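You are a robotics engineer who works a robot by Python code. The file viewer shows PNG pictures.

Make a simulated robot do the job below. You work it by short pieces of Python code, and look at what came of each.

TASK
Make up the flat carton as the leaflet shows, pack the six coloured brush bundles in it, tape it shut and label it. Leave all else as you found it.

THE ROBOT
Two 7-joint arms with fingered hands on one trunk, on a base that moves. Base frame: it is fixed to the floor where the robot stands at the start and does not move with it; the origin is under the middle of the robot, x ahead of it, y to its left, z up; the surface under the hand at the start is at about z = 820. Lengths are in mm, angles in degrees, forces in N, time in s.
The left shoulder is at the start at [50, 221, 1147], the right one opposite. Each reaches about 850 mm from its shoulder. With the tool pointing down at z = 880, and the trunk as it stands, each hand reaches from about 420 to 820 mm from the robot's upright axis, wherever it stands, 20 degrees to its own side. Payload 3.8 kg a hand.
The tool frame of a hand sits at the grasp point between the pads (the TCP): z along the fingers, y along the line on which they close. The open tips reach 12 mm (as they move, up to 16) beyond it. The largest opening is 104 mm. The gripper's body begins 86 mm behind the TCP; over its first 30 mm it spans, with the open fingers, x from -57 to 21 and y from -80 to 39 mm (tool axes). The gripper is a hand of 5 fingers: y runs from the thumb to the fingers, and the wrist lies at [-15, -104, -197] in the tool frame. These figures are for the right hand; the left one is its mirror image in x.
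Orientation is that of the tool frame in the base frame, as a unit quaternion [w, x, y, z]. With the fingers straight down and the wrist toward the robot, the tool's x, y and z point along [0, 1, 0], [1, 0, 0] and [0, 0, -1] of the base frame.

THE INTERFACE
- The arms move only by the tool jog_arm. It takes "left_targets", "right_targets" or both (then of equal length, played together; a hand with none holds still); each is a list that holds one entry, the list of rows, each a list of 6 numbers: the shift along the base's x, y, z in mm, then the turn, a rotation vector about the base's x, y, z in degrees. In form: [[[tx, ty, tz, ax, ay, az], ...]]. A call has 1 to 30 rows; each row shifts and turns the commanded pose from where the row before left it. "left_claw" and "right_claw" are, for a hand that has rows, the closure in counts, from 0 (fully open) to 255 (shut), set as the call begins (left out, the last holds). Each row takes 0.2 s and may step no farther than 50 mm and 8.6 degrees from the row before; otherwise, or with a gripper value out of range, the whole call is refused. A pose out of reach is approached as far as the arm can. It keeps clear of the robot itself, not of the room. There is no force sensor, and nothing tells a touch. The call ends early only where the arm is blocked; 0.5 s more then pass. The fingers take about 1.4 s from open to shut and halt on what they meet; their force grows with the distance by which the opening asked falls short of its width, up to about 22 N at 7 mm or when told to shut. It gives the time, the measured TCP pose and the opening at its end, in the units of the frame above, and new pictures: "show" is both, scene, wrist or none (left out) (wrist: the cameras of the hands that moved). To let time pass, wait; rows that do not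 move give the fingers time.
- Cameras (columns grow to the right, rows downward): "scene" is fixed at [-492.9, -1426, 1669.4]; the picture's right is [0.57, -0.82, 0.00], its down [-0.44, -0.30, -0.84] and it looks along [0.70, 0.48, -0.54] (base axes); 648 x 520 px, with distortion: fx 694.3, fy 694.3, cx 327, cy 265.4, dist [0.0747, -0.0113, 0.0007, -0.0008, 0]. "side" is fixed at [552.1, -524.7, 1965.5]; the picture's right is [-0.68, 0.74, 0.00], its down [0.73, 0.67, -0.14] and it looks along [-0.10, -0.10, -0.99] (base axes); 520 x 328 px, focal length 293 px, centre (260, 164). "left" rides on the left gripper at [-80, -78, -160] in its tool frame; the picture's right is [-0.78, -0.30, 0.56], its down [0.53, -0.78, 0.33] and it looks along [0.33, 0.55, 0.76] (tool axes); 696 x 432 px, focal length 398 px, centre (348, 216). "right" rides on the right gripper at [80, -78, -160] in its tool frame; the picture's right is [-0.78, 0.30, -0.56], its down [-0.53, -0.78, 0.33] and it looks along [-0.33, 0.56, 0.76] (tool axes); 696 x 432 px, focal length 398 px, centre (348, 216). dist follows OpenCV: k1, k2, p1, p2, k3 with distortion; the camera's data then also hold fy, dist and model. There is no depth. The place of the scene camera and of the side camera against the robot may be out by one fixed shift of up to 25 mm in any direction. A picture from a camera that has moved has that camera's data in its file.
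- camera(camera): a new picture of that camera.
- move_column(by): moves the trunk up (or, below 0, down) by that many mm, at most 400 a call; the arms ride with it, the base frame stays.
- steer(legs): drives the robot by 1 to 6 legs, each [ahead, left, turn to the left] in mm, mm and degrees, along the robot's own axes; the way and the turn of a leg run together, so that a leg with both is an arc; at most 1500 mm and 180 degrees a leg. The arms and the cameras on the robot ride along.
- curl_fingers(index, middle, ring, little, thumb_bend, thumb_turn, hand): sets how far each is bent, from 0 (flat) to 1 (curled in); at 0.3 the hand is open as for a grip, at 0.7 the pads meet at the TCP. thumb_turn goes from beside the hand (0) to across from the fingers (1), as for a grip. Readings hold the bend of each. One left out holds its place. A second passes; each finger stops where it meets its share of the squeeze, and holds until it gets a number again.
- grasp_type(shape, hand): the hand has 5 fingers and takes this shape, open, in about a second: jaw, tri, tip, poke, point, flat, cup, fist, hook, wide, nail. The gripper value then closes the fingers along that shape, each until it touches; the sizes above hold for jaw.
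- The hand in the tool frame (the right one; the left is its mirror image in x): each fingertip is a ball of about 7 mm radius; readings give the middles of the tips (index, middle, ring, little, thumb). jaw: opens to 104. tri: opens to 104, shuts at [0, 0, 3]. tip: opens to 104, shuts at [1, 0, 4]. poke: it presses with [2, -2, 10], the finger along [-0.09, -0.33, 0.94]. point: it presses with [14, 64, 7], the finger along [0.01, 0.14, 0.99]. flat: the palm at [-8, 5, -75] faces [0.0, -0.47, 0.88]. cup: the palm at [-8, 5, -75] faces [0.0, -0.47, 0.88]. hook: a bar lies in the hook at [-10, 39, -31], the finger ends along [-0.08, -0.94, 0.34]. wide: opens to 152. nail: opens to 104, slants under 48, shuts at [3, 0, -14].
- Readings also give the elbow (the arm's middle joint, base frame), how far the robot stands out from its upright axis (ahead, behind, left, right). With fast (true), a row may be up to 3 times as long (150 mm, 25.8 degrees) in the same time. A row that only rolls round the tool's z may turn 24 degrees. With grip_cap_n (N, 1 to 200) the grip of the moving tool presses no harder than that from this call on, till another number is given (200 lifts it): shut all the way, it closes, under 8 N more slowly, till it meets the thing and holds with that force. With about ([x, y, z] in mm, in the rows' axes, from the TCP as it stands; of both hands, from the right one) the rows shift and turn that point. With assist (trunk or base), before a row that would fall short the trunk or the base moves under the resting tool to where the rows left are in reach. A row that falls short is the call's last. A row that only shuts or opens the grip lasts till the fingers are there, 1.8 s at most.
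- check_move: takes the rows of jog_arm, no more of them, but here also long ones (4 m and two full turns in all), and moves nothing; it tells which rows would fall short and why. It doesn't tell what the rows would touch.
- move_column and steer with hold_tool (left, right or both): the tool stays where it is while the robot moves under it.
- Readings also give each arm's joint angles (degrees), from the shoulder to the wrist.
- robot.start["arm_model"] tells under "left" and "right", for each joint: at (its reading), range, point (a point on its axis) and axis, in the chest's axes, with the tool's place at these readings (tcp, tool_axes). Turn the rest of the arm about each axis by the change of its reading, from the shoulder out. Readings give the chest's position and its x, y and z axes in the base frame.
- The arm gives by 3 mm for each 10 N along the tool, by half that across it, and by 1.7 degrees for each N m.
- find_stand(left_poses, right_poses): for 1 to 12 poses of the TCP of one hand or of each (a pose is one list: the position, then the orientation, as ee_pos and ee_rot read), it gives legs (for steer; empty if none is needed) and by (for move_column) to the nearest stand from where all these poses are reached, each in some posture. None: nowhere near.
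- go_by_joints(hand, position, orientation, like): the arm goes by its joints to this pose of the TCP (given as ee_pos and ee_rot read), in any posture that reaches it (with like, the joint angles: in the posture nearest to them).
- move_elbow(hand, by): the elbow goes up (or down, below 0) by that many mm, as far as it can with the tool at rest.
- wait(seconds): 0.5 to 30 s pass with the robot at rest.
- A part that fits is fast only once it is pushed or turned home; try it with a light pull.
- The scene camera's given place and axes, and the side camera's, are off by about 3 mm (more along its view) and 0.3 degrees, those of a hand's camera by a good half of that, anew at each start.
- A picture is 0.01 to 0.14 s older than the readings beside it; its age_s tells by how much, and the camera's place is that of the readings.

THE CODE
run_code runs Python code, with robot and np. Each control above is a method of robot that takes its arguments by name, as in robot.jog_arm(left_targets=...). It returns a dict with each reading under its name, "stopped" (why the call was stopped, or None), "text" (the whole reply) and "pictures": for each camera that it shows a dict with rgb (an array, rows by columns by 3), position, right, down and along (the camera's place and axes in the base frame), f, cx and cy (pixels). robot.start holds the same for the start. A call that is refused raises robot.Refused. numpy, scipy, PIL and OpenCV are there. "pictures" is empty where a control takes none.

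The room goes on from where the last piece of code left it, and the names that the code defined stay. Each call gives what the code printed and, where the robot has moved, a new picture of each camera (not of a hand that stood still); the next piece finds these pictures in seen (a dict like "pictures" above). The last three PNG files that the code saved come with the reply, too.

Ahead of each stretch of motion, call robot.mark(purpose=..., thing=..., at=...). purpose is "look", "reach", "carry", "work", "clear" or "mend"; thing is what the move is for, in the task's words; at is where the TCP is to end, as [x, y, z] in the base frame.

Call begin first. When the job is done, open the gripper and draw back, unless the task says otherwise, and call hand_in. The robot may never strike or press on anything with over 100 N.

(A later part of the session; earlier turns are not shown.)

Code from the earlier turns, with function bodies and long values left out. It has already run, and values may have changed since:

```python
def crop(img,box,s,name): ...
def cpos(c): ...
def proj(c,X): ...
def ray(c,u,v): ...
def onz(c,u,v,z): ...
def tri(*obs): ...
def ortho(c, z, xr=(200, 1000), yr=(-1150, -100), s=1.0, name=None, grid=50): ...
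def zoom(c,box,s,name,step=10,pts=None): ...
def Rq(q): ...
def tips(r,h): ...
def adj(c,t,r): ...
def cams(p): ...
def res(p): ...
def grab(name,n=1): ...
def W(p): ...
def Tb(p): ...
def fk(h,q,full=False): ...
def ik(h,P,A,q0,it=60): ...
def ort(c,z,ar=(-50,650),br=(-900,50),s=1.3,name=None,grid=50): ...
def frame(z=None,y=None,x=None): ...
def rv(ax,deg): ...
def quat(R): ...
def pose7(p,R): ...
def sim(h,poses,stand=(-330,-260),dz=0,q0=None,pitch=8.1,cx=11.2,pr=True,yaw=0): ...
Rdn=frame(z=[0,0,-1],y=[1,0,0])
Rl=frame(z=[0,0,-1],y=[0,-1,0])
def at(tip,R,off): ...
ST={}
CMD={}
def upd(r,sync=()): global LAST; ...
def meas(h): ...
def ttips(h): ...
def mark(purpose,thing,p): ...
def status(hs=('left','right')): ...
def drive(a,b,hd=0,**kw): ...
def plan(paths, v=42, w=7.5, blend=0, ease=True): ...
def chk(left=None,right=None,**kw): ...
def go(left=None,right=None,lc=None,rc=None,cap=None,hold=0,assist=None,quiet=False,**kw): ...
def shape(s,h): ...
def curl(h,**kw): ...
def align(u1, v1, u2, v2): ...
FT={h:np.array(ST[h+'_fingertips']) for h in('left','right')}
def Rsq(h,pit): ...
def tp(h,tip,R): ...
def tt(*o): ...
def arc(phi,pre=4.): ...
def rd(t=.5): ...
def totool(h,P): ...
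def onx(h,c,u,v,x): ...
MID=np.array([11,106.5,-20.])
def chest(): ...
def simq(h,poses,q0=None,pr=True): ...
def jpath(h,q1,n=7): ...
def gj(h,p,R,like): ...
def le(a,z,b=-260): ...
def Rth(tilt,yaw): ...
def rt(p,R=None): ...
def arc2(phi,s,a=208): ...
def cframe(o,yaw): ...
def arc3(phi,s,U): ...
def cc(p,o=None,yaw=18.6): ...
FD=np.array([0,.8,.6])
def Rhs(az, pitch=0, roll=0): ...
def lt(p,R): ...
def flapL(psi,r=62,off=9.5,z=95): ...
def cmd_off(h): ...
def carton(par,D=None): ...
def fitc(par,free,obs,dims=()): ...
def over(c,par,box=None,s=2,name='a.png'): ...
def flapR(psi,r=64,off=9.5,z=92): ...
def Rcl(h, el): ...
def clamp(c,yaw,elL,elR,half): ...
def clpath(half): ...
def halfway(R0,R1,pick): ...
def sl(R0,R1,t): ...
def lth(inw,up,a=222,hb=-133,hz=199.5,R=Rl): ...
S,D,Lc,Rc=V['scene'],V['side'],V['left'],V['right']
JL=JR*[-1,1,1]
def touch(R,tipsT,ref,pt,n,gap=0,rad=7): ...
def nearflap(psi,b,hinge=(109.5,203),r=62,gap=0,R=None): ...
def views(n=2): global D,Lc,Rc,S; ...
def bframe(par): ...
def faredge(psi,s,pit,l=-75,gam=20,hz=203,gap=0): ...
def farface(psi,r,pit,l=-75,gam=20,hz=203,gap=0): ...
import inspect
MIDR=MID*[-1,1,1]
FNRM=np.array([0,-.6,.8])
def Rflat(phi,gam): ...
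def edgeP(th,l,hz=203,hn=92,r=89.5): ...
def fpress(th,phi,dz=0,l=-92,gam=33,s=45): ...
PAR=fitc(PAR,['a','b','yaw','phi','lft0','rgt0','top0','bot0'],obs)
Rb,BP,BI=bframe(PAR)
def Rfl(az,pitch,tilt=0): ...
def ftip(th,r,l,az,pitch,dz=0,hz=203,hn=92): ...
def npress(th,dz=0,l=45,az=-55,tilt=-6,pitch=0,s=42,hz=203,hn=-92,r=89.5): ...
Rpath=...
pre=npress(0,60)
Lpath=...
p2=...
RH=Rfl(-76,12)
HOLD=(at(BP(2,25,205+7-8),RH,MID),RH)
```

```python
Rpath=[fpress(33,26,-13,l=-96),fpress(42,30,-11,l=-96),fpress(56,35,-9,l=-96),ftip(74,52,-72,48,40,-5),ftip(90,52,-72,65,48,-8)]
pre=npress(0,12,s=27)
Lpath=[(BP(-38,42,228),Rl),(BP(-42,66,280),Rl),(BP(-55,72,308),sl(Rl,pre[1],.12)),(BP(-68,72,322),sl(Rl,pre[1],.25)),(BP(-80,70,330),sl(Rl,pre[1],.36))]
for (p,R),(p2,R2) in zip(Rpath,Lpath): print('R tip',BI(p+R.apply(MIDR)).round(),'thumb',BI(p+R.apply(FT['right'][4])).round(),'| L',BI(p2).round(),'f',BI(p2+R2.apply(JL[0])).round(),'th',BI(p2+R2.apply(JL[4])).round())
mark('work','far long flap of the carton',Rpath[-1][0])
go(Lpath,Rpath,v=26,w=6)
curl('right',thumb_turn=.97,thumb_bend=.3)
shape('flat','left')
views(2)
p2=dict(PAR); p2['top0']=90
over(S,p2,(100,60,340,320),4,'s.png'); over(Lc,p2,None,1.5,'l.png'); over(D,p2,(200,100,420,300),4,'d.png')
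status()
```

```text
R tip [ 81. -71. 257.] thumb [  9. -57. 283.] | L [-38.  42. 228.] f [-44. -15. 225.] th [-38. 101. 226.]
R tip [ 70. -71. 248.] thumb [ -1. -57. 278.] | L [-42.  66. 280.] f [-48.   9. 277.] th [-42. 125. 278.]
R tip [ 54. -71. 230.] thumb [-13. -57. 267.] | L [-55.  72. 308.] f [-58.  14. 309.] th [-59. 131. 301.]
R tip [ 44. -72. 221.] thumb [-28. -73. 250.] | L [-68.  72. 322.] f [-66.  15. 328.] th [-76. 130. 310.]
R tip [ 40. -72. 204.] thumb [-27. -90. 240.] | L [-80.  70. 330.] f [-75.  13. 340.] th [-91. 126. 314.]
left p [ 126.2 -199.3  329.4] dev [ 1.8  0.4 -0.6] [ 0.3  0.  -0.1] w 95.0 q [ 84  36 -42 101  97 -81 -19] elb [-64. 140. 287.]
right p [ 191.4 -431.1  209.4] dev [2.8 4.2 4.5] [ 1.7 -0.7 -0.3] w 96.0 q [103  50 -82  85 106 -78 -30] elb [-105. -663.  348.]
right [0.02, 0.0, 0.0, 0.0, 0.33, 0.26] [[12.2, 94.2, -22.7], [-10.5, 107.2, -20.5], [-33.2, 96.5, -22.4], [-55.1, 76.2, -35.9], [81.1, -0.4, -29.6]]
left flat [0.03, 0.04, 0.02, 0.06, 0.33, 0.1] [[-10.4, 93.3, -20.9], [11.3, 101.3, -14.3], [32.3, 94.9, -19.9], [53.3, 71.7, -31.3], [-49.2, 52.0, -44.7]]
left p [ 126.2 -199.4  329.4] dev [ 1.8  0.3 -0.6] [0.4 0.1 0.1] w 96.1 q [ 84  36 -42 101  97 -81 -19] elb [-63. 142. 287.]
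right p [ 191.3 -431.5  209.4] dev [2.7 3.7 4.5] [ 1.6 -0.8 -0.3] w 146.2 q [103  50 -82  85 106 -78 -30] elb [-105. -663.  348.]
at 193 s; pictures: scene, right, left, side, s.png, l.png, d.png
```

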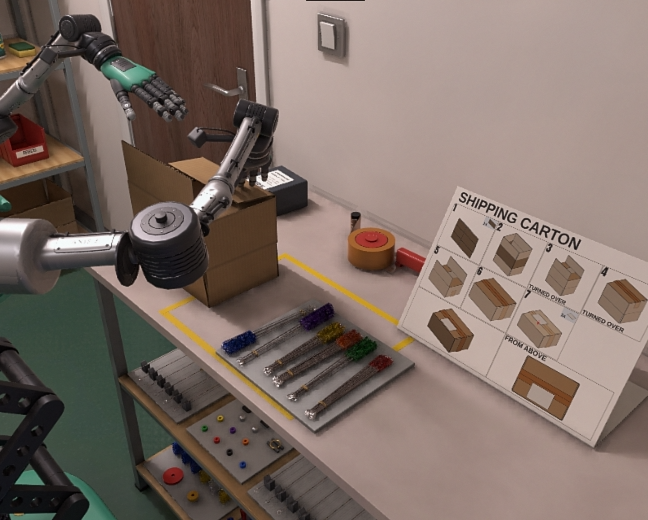

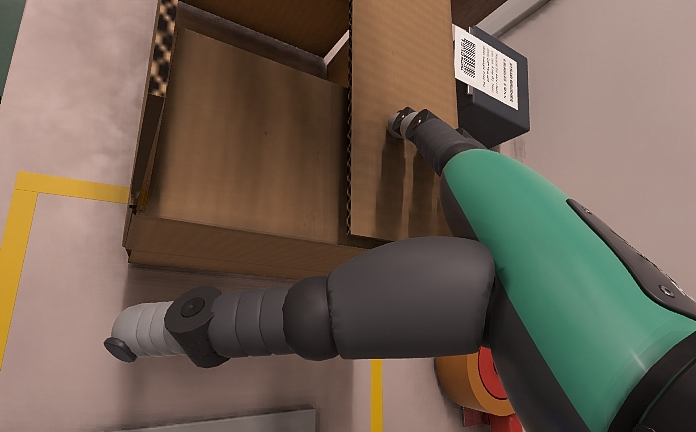

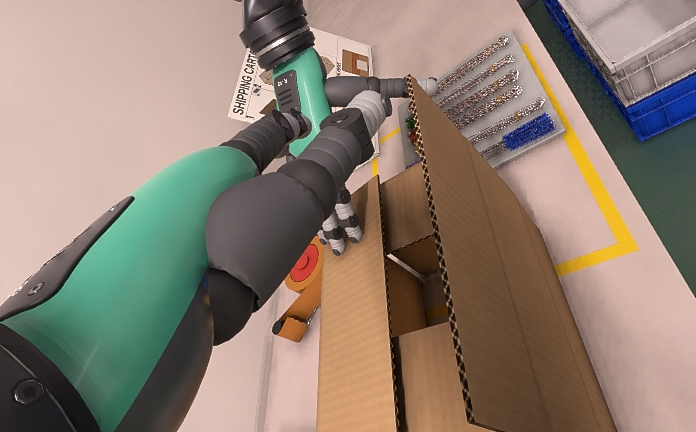

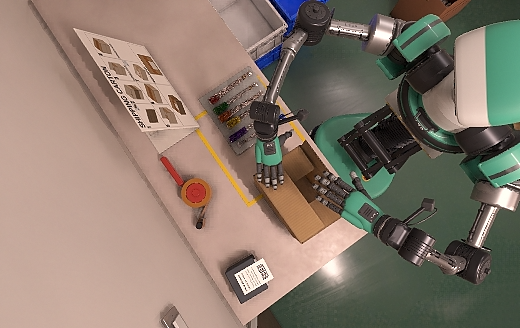

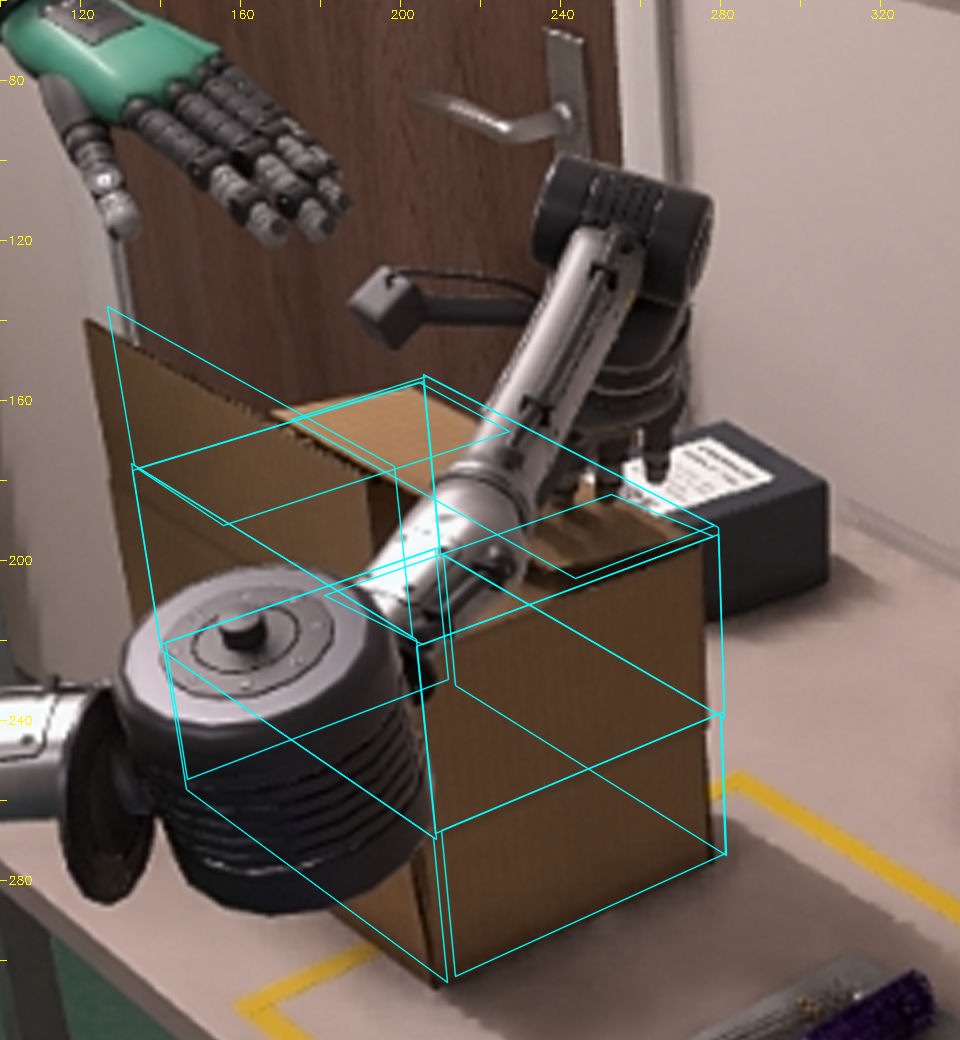

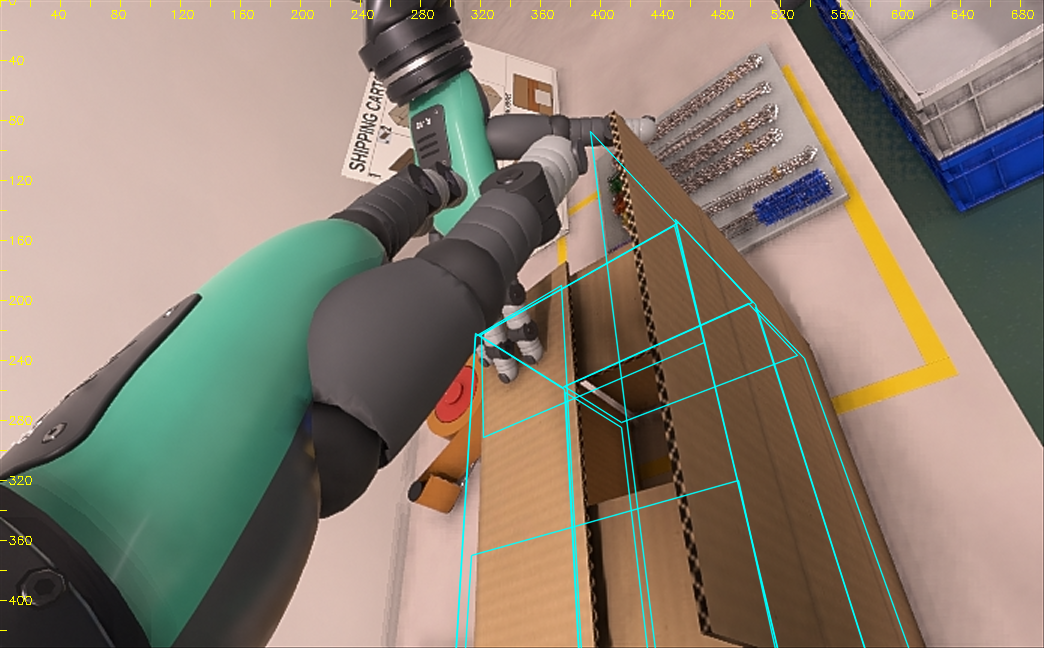

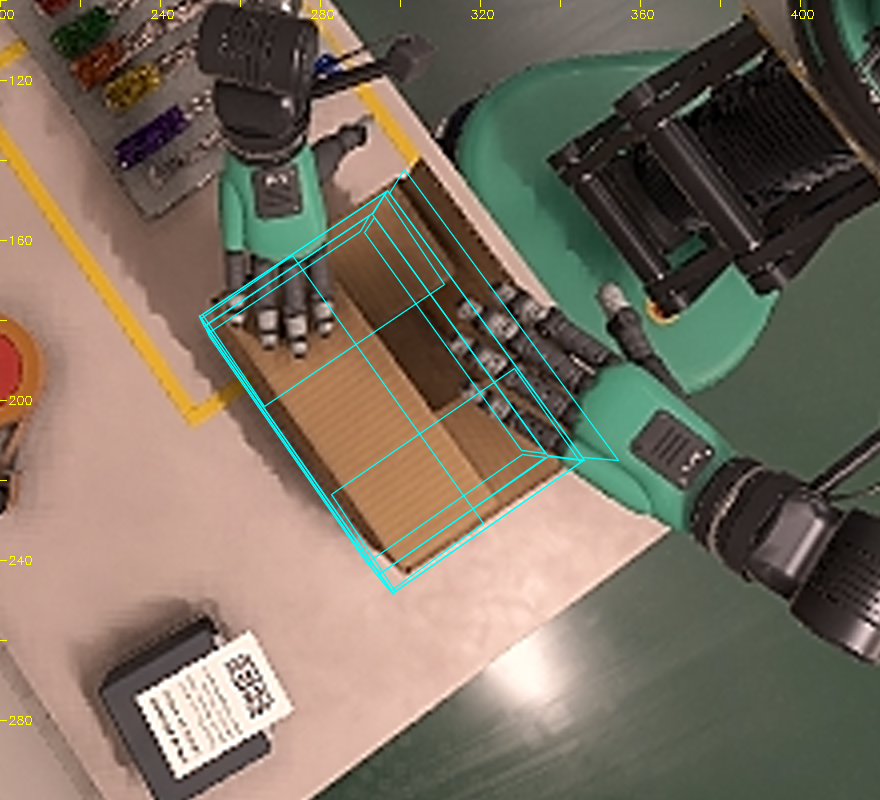

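```python
obs=[('bot0O',S,121.5,139.5),('bot0B',S,192,178),('bot1B',S,209,307),('top0Tc',S,204,156),('top0T',S,168,163),('top0Rc',S,274,193),('top0Tc',D,302,242.5),('top0T',D,323,226.5),('bot0B',D,304.5,139.5),('bot0B',Lc,409,75),('bot0O',Lc,469,422),('top0R',Lc,378,175),('top0R',Rc,348,233),('bot0B',Rc,157,95),('bot0Bc',Rc,135,208)]
p2=dict(PAR); p2['top0']=88
PAR=fitc(p2,['a','b','z','yaw','phi','top0','bot0'],obs)
Rb,BP,BI=bframe(PAR)
over(Rc,PAR,None,1.5,'r.png');over(Lc,PAR,None,1.5,'l.png')
for h in('left','right'): print(h, np.array([BI(p) for p in ttips(h)]).round())
P,_=carton(PAR)
for k in ['top0R','top0T','top0Rc','top0Tc','bot0O','bot0B','bot0Oc']: print(k,BI(P[k]).round())
```

```text
{'a': 189.8, 'b': -274.7, 'z': 147.2, 'yaw': 0.1, 'phi': 88.1, 'top0': 84.7, 'bot0': -0.7} {} res [3.0, 2.0, 5.0, 4.0, 1.0, 3.0, 5.0, 4.0, 3.0, 2.0, 3.0, 1.0, 4.0, 2.0, 2.0]
left [[ -59.  -11.  371.]
 [ -36.  -16.  368.]
 [ -17.   -4.  374.]
 [  -2.   25.  381.]
 [-107.   25.  381.]]
right [[  32.  -64.  217.]
 [  57.  -63.  212.]
 [  74.  -82.  216.]
 [  85. -108.  233.]
 [ -84. -174.  237.]]
top0R [   3. -133.  212.]
top0T [  3. 126. 212.]
top0Rc [  92. -133.  204.]
top0Tc [ 92. 126. 204.]
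bot0O [-93. 133. 294.]
bot0B [ -93. -126.  294.]
bot0Oc [-92. 133. 204.]
at 193 s; pictures: r.png, l.png
```

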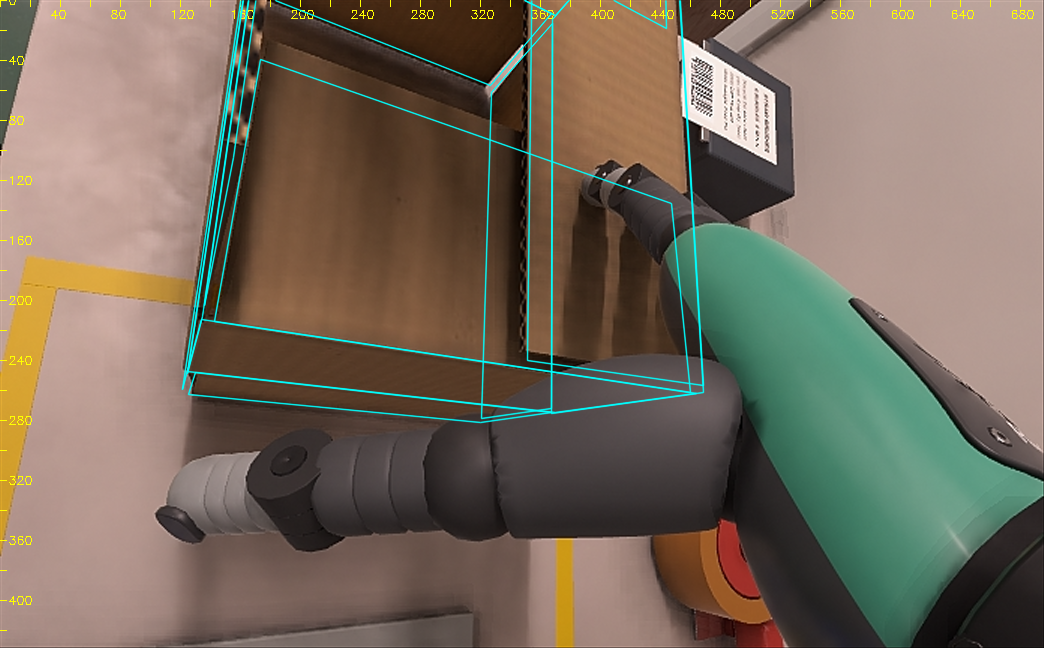

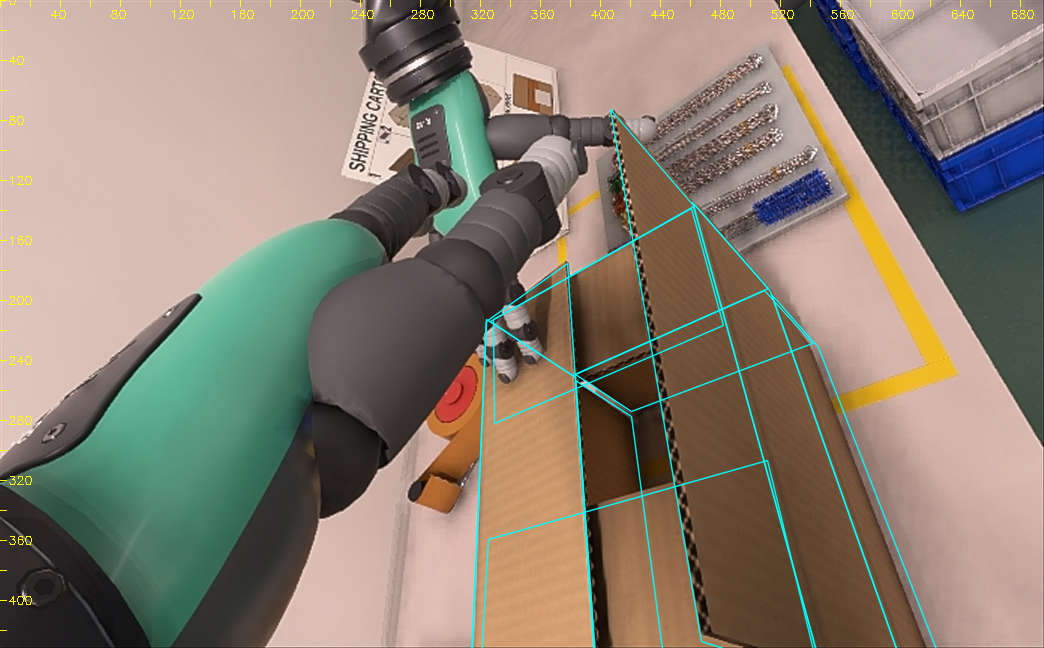

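```python
AZ=-57
def nP(th,dz,tilt,pitch): return npress(th,dz,l=36,az=AZ,tilt=tilt,pitch=pitch,s=30)
NP=[nP(0,25,-5,0),nP(0,-8,-5,0),nP(15,-9,-4,0),nP(30,-8,-2,2),nP(50,-6,0,6),nP(70,-4,0,10),nP(90,-3,0,12)]
for p,R in NP: print(np.array([BI(p+R.apply(t)) for t in FT['left']]).round().tolist())
chk(left=NP); simq('left',NP)
print(robot.start['arm_model']['left'])
```

```text
[[-101.0, 8.0, 319.0], [-76.0, 11.0, 321.0], [-63.0, 31.0, 319.0], [-58.0, 63.0, 320.0], [-155.0, 28.0, 310.0]]
[[-101.0, 8.0, 286.0], [-76.0, 11.0, 288.0], [-63.0, 31.0, 286.0], [-58.0, 63.0, 287.0], [-155.0, 28.0, 277.0]]
[[-77.0, 8.0, 282.0], [-53.0, 11.0, 283.0], [-40.0, 31.0, 281.0], [-34.0, 63.0, 282.0], [-132.0, 28.0, 274.0]]
[[-56.0, 8.0, 274.0], [-31.0, 11.0, 274.0], [-18.0, 31.0, 272.0], [-13.0, 63.0, 273.0], [-111.0, 28.0, 269.0]]
[[-32.0, 8.0, 255.0], [-7.0, 11.0, 253.0], [6.0, 31.0, 251.0], [11.0, 63.0, 254.0], [-87.0, 28.0, 255.0]]
[[-16.0, 8.0, 229.0], [8.0, 11.0, 226.0], [21.0, 32.0, 225.0], [27.0, 63.0, 229.0], [-72.0, 28.0, 232.0]]
[[-11.0, 8.0, 198.0], [13.0, 11.0, 196.0], [26.0, 32.0, 195.0], [32.0, 63.0, 200.0], [-66.0, 28.0, 204.0]]
10 rows: every row is in reach
left fingertips at the last pose, as now bent (base frame): [[436.0, -436.0, 1019.0], [460.0, -438.0, 1016.0], [477.0, -423.0, 1019.0], [488.0, -391.0, 1019.0], [385.0, -405.0, 1023.0]]
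l [  71. -209.  244.] q [ 45  60 -34 138  65 -36   9] err 0 0 elb [-195.  232.  216.] wr [-34. -31. 331.]
l [  71. -209.  211.] q [ 39  61 -36 138  61 -31   7] err 0 0 elb [-208.  234.  208.] wr [-34. -31. 298.]
l [  93. -209.  208.] q [ 43  58 -38 133  65 -32   3] err 0 0 elb [-195.  226.  204.] wr [-11. -31. 296.]
l [ 111. -207.  202.] q [ 47  56 -40 128  69 -36   1] err 0 0 elb [-180.  218.  204.] wr [ 11. -32. 301.]
l [ 130. -203.  189.] q [ 51  53 -43 123  73 -42  -2] err 0 0 elb [-162.  207.  204.] wr [ 38. -35. 305.]
l [ 143. -199.  168.] q [ 53  51 -45 118  73 -45  -4] err 0 0 elb [-153.  199.  202.] wr [ 56. -38. 296.]
l [ 147. -197.  140.] q [ 52  50 -47 116  72 -44  -6] err 0 0 elb [-153.  196.  196.] wr [ 62. -40. 275.]
{'at': [75.23, 2.68, -52.67, 100.38, 27.9, -115.12, 60.69], 'range': [[-66.0, 170.0], [-23.0, 147.0], [-147.0, 147.0], [2.0, 144.0], [-164.0, 164.0], [-115.0, 115.0], [-172.0, 172.0]], 'point': [[39.7, 152.2, 0.2], [39.7, 221.2, 0.2], [124.4, 225.3, -22.1], [327.4, 211.4, -57.0], [357.9, 125.6, 3.0], [360.9, -50.5, 139.9], [399.8, -50.4, 101.0]], 'axis': [[0.0, -1.0, 0.0001], [0.2547, 0.0001, 0.967], [-0.966, -0.0466, 0.2544], [-0.1751, -0.6059, -0.776], [-0.0132, 0.7896, -0.6135], [-0.6154, -0.49, -0.6174], [-0.708, -0.0007, 0.7062]], 'slides': [False, False, False, False, False, False, False], 'tcp': [492.0, -65.3, -40.8], 'tool_axes': [[-0.0009, 1.0, 0.0001], [0.9901, 0.0009, 0.1404], [0.1404, 0.0002, -0.9901]]}
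at 193 s; pictures: scene, side
```

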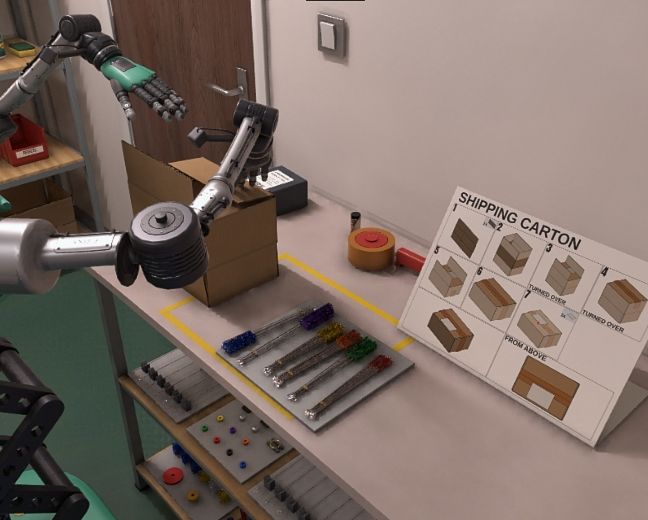

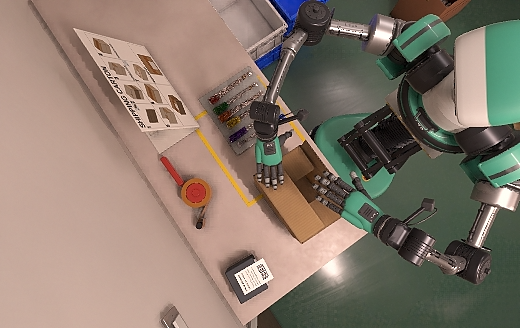

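```python
mark('work','near long flap of the carton',nP(90,1,0,12)[0])
go(left=[nP(0,22,-5,0)])
go(left=[nP(0,-12,-5,0)],v=18)
print(ST['left_bend'],np.array([BI(p) for p in ttips('left')]).round())
views(2)
over(Rc,PAR,None,1.5,'r.png');over(S,PAR,(80,80,320,320),4,'s.png')
```

```text
left p [  70.7 -209.9  241.2] dev [-0.4 -1.2 -0.3] [0.1 0.1 0.1] w 96.1 q [ 45  60 -34 139  64 -36  10] elb [-196.  231.  213.]
left p [  71.6 -208.3  216.8] dev [0.5 0.5 9.3] [ 1.  -1.5 -0.2] w 96.1 q [ 41  62 -36 138  61 -32   7] elb [-205.  237.  212.]
[0.0, 0.0, 0.0, 0.0, 0.32, 0.0] [[-102.    8.  296.]
 [ -79.   10.  301.]
 [ -66.   29.  301.]
 [ -60.   62.  300.]
 [-151.   29.  284.]]
at 195 s; pictures: scene, right, left, side, r.png, s.png
```

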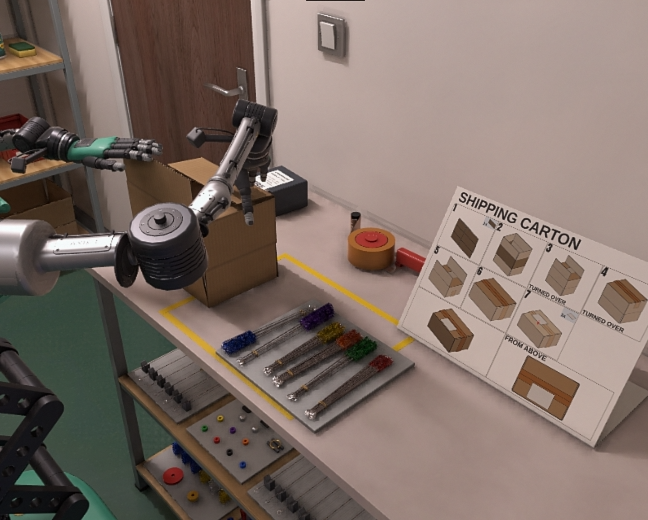

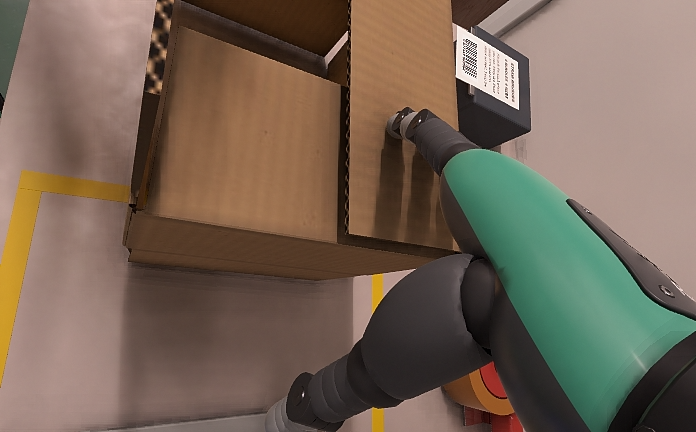

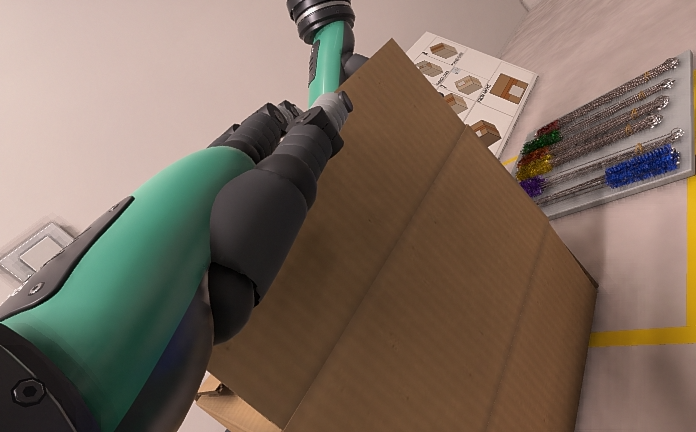

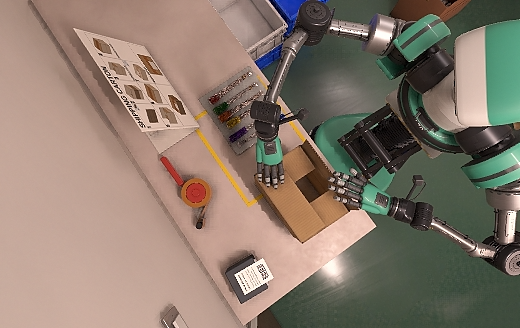

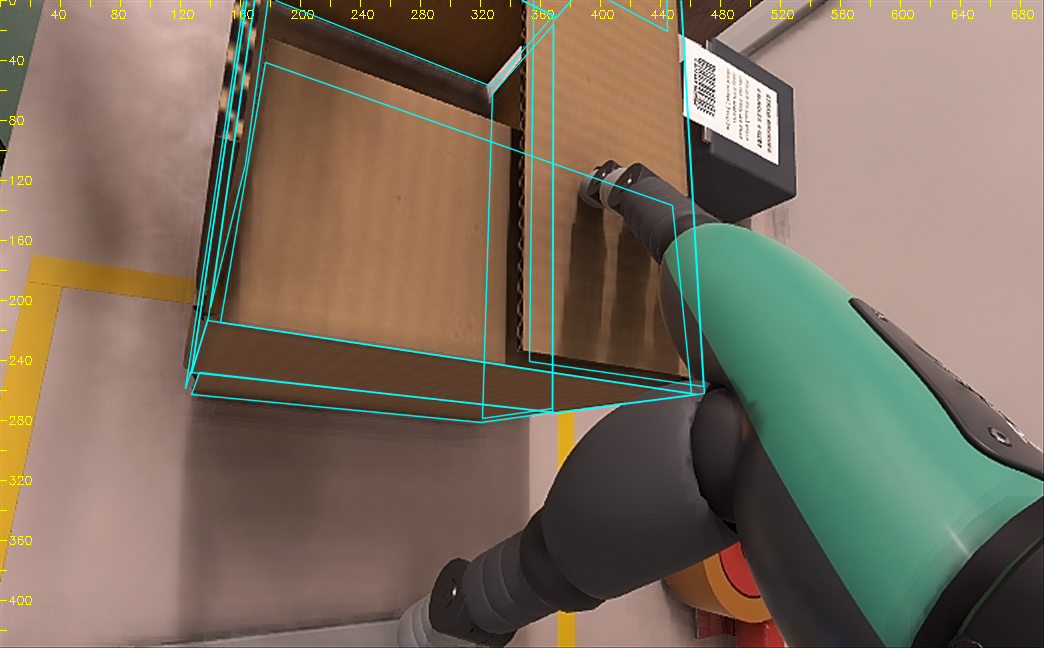

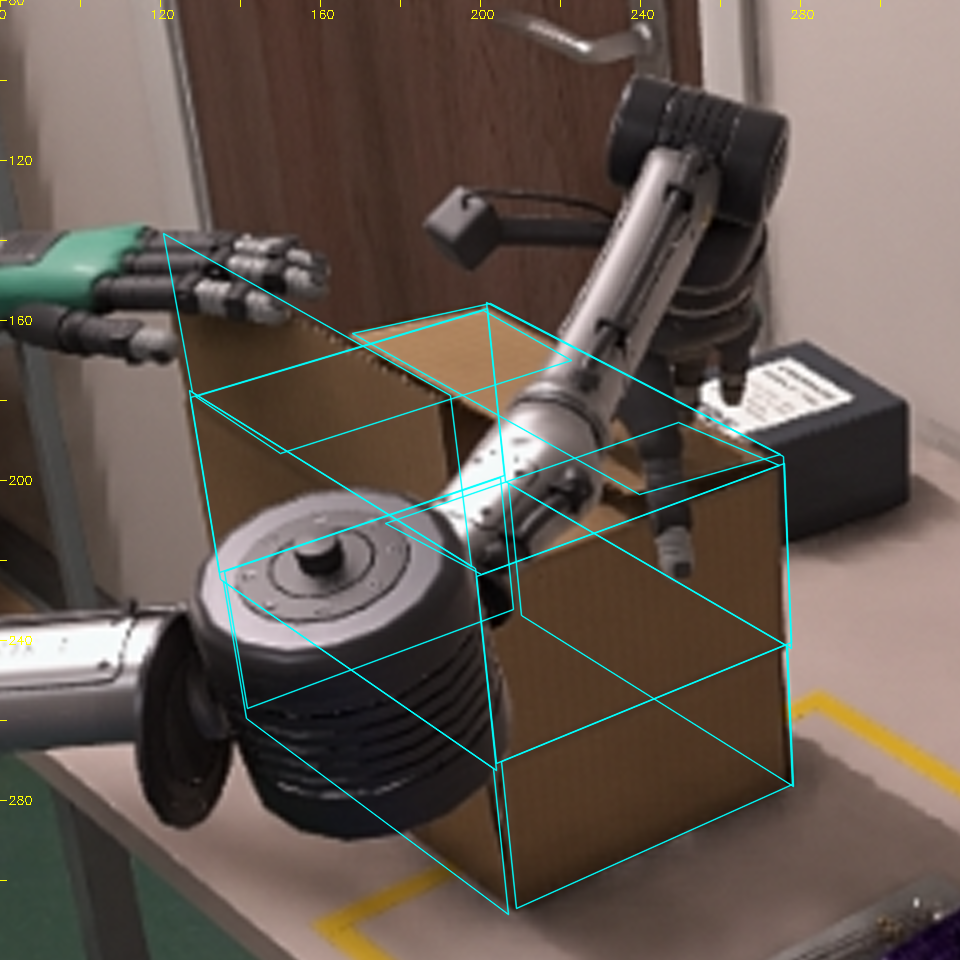

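```python
go(left=[nP(15,-12,-4,0),nP(32,-10,-2,2)],v=16)
views(2)
p2=dict(PAR); p2['bot0']=32
over(Rc,p2,None,1.5,'r.png');over(S,p2,(80,80,320,320),4,'s.png'); status()
```

```text
left p [ 114.1 -204.4  204.1] dev [0.6 2.3 5.2] [ 0.4 -0.9 -0.1] w 0.3 q [ 48  56 -40 128  70 -36  -1] elb [-175.  216.  204.]
left p [ 114.1 -204.4  204.1] dev [0.6 2.3 5.2] [ 0.4 -0.9 -0.1] w 0.3 q [ 48  56 -40 128  70 -36  -1] elb [-175.  216.  204.]
right p [ 189.8 -431.1  209.5] dev [1.2 4.2 4.6] [ 1.6 -0.9 -0. ] w 141.4 q [103  50 -82  85 106 -78 -30] elb [-109. -661.  350.]
at 197 s; pictures: scene, left, side, r.png, s.png
```

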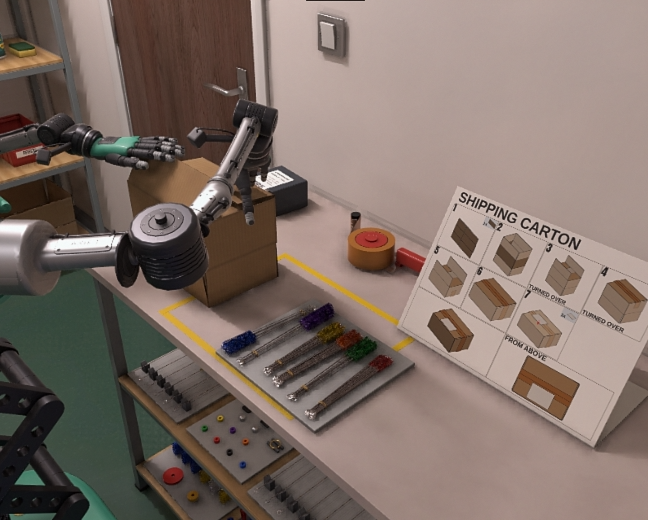

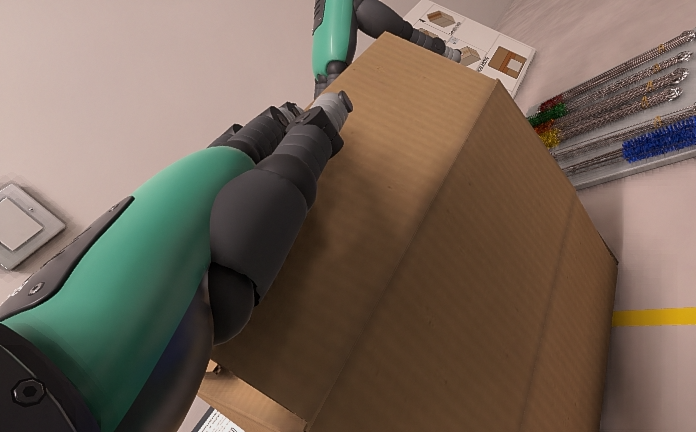

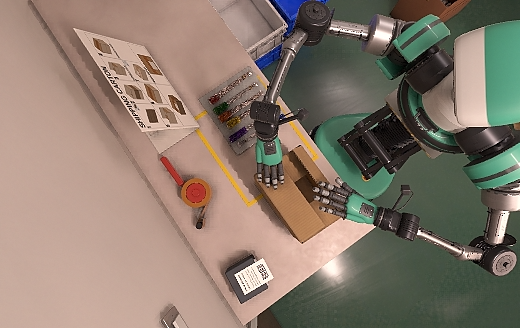

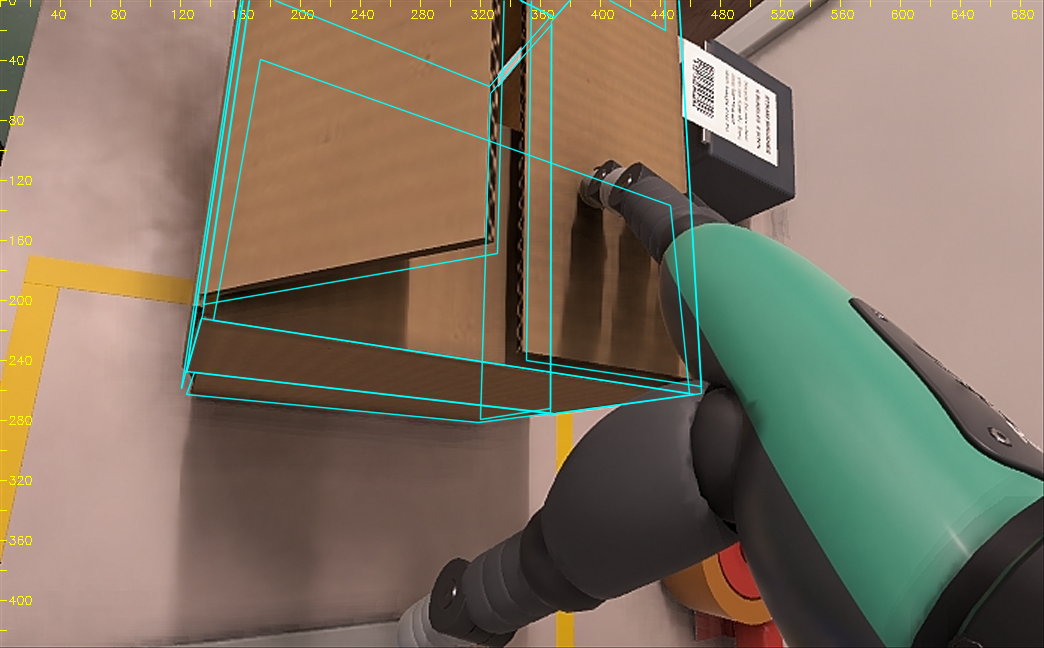

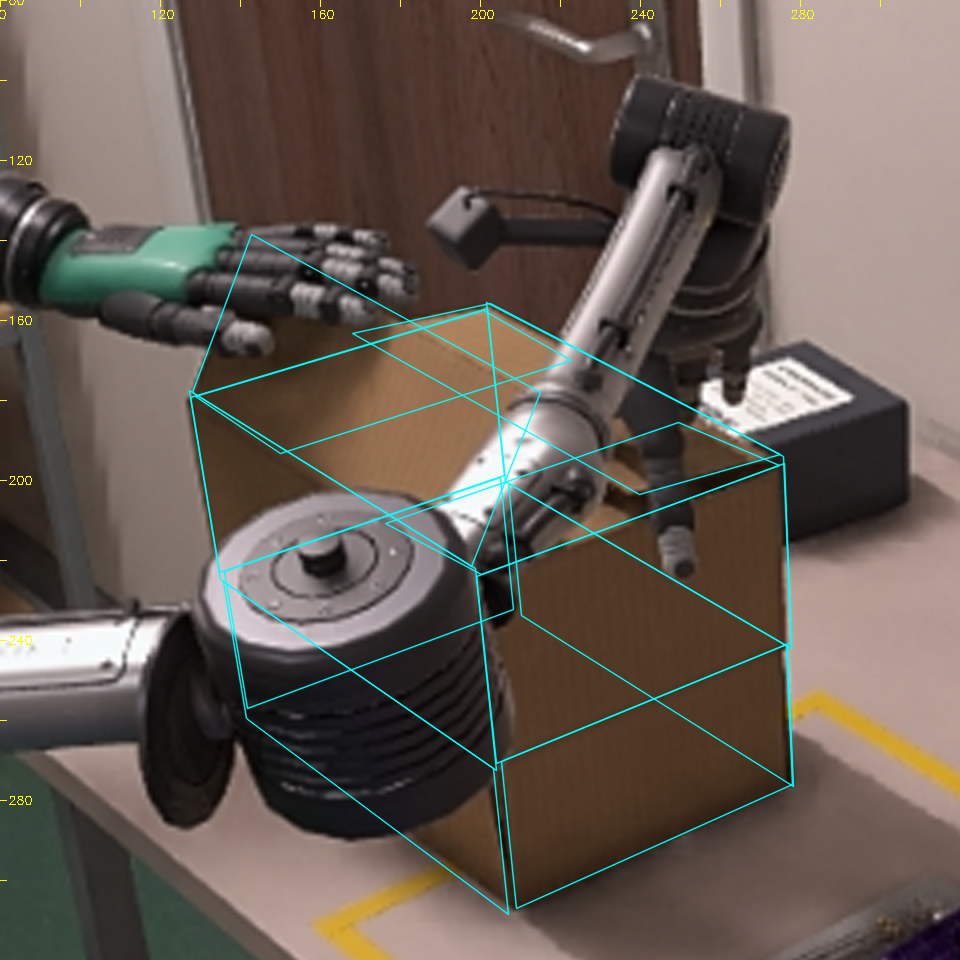

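```python
go(left=[nP(50,-7,0,6),nP(70,-4,0,10),nP(90,-1,0,12)],v=24)
print(ST['left_bend'],np.array([BI(p) for p in ttips('left')]).round())
views(2)
PAR['bot0']=90; PAR['top0']=90
over(Rc,PAR,None,1.5,'r.png');over(S,PAR,(80,80,320,320),4,'s.png'); over(D,PAR,(200,100,420,300),4,'d.png'); status()
```

```text
left p [ 148.  -198.2  147. ] dev [ 1.1 -1.1  4.9] [-1.1 -1.  -0.1] w 0.3 q [ 52  50 -46 117  73 -44  -6] elb [-151.  195.  192.]
[0.0, 0.0, 0.0, 0.0, 0.32, 0.0] [[-11.   6. 215.]
 [ 15.  10. 211.]
 [ 27.  30. 209.]
 [ 32.  62. 214.]
 [-59.  30. 215.]]
left p [ 148.  -198.2  147. ] dev [ 1.1 -1.1  4.9] [-1.1 -1.  -0.1] w 0.3 q [ 52  50 -46 117  73 -44  -6] elb [-151.  195.  192.]
right p [ 190.5 -431.1  209. ] dev [1.9 4.2 4.1] [ 1.  -0.6 -0.3] w 139.6 q [103  50 -82  85 106 -78 -30] elb [-105. -659.  352.]
at 199 s; pictures: scene, left, side, r.png, s.png, d.png
```

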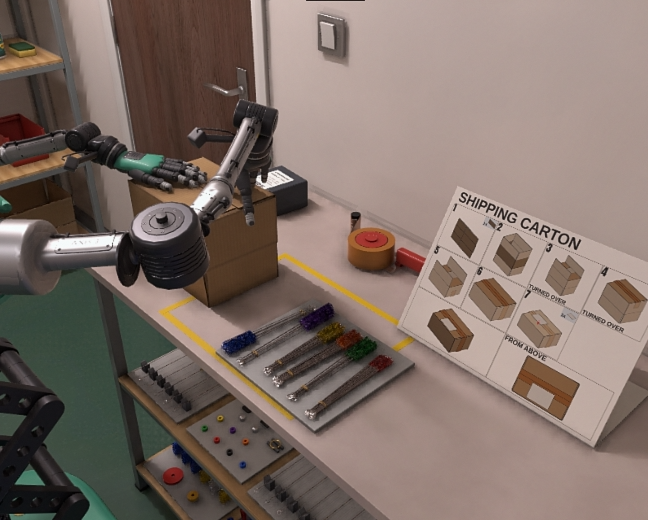

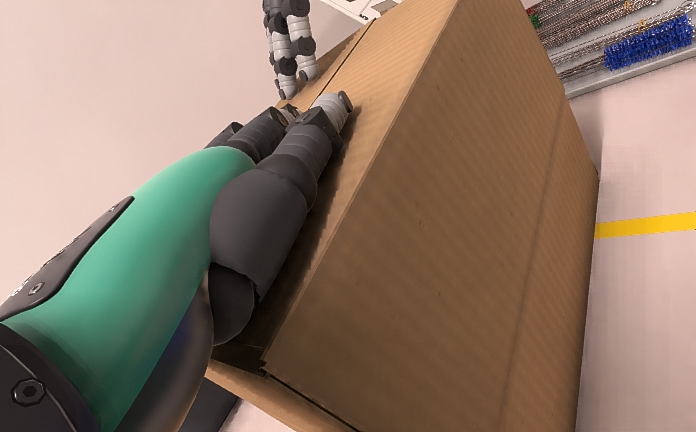

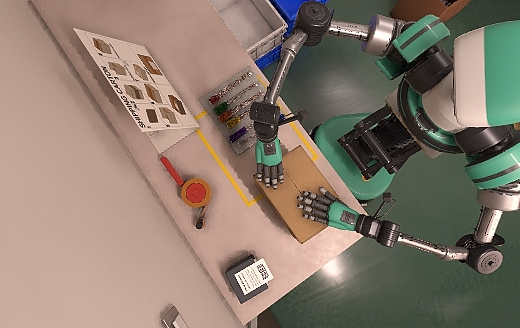

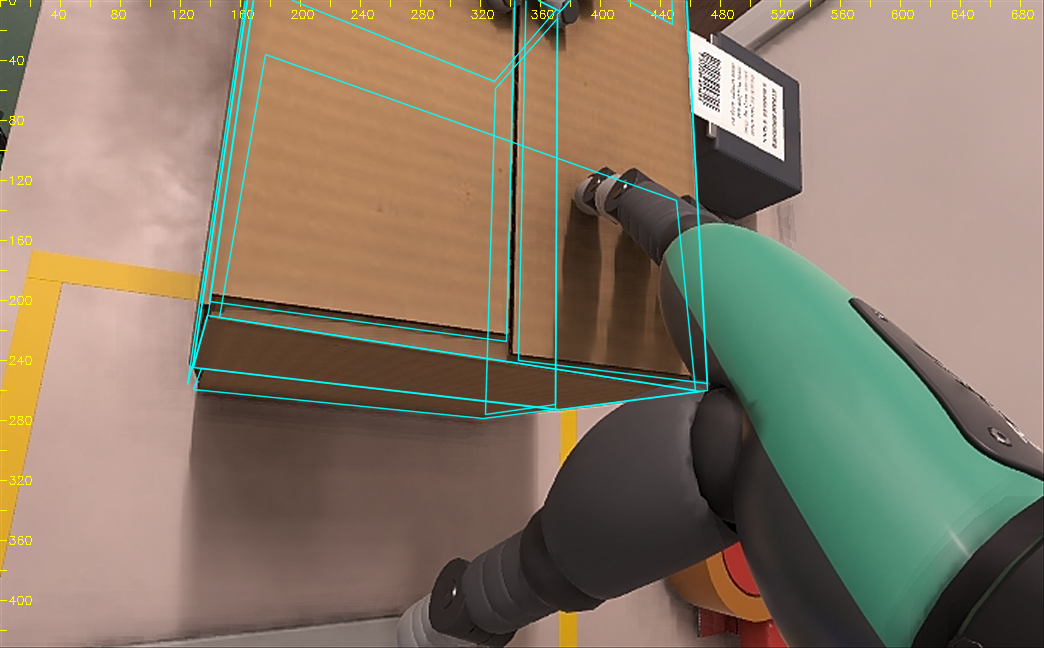

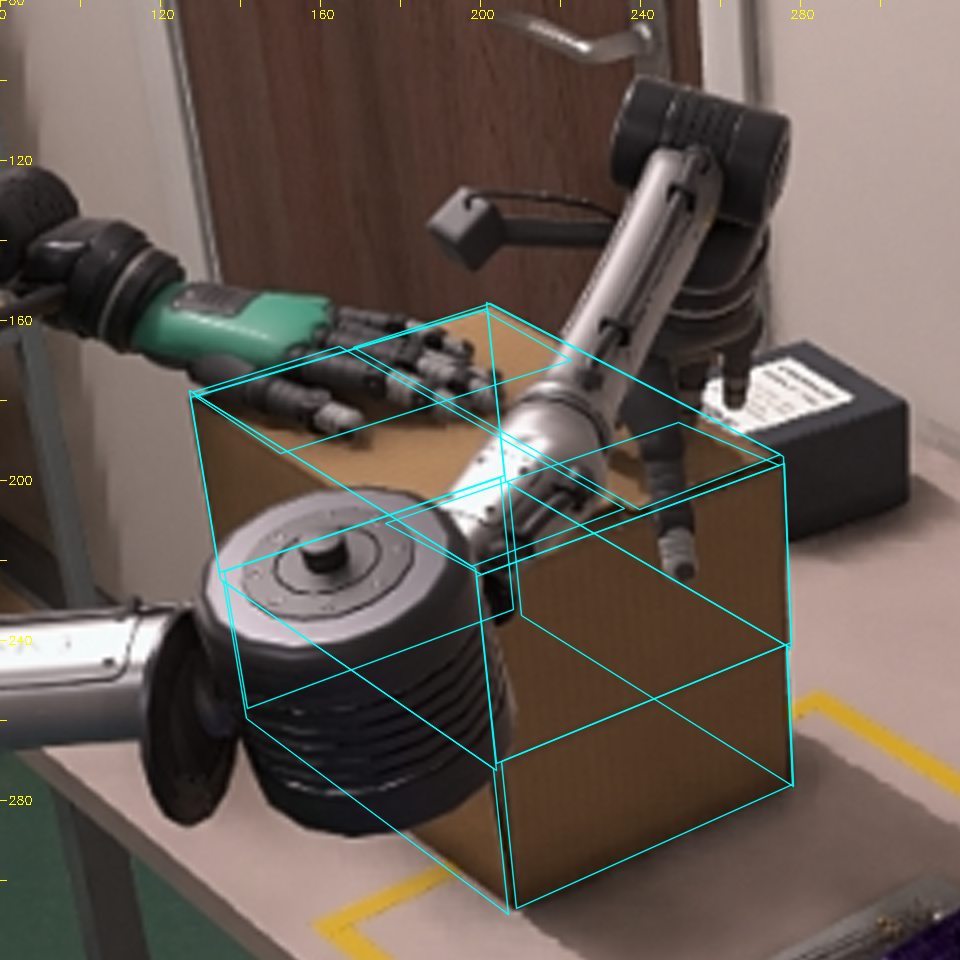

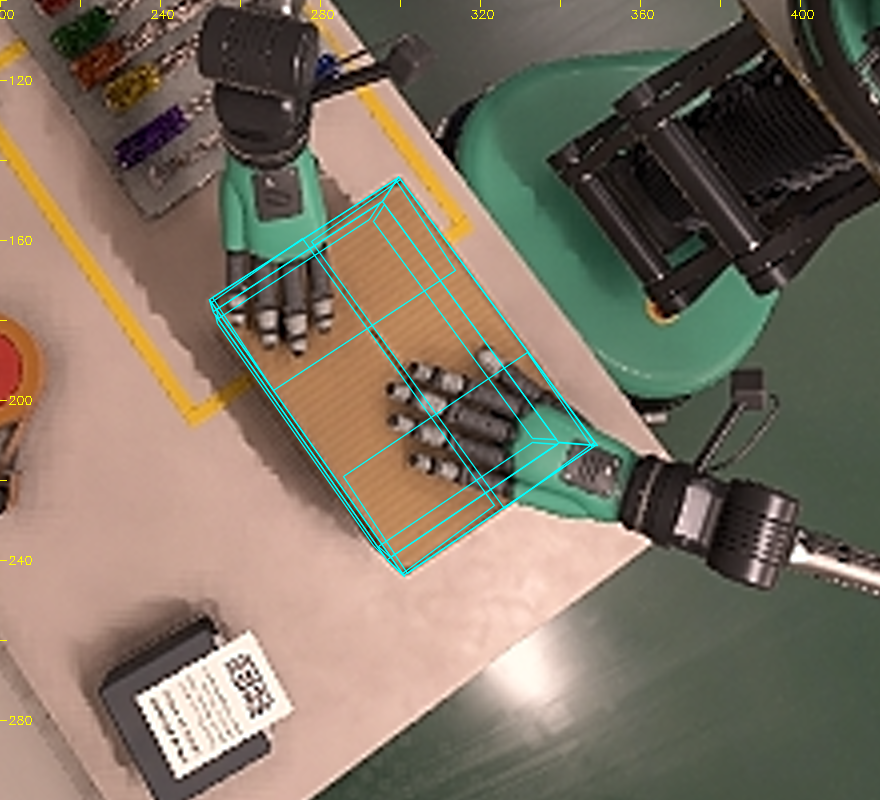

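```python
views(6)
zoom(S,(335,195,445,290),10,'s.png'); zoom(D,(145,145,225,240),10,'d.png')
im=ort(D,30,(400,620),(-760,-330),2.6,'o.png',grid=20)
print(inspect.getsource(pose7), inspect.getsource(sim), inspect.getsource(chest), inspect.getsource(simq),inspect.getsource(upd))
G=(np.array([518,-585,28.]),Rdn)
r=robot.find_stand(left_poses=[pose7(*CMD['left'])],right_poses=[pose7(*G),pose7(G[0]+[0,0,120],Rdn)]); print(r['text'])
print({k:v for k,v in ST.items() if 'chest' in k or 'stand' in k or 'trunk' in k or 'column' in k})
```

```text
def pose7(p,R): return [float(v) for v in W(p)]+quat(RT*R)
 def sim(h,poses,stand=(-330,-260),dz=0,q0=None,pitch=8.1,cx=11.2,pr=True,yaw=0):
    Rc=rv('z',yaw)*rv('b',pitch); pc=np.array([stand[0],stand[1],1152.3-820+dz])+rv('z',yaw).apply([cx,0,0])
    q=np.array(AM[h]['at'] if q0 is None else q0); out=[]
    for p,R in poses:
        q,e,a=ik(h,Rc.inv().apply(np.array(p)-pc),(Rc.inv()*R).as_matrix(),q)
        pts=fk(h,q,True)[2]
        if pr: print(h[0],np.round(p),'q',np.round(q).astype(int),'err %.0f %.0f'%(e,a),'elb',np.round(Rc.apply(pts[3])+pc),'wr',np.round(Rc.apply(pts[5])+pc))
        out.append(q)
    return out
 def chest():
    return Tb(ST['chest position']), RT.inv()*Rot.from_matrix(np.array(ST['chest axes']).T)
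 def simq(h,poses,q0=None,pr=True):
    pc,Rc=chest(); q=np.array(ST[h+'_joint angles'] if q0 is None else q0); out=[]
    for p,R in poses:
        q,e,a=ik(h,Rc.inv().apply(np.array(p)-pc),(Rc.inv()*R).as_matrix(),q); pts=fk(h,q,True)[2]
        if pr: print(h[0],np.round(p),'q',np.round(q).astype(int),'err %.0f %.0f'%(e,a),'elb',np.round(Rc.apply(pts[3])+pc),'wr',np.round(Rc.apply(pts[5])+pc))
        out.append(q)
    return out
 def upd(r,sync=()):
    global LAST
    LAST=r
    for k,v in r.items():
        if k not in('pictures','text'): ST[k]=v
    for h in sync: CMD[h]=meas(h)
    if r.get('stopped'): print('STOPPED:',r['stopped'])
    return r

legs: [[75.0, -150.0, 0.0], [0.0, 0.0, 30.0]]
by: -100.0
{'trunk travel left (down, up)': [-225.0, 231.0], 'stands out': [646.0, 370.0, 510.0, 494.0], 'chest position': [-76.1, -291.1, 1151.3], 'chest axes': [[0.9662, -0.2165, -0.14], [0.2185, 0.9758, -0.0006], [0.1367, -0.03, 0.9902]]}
at 199 s; pictures: scene, side, s.png, d.png, o.png
```

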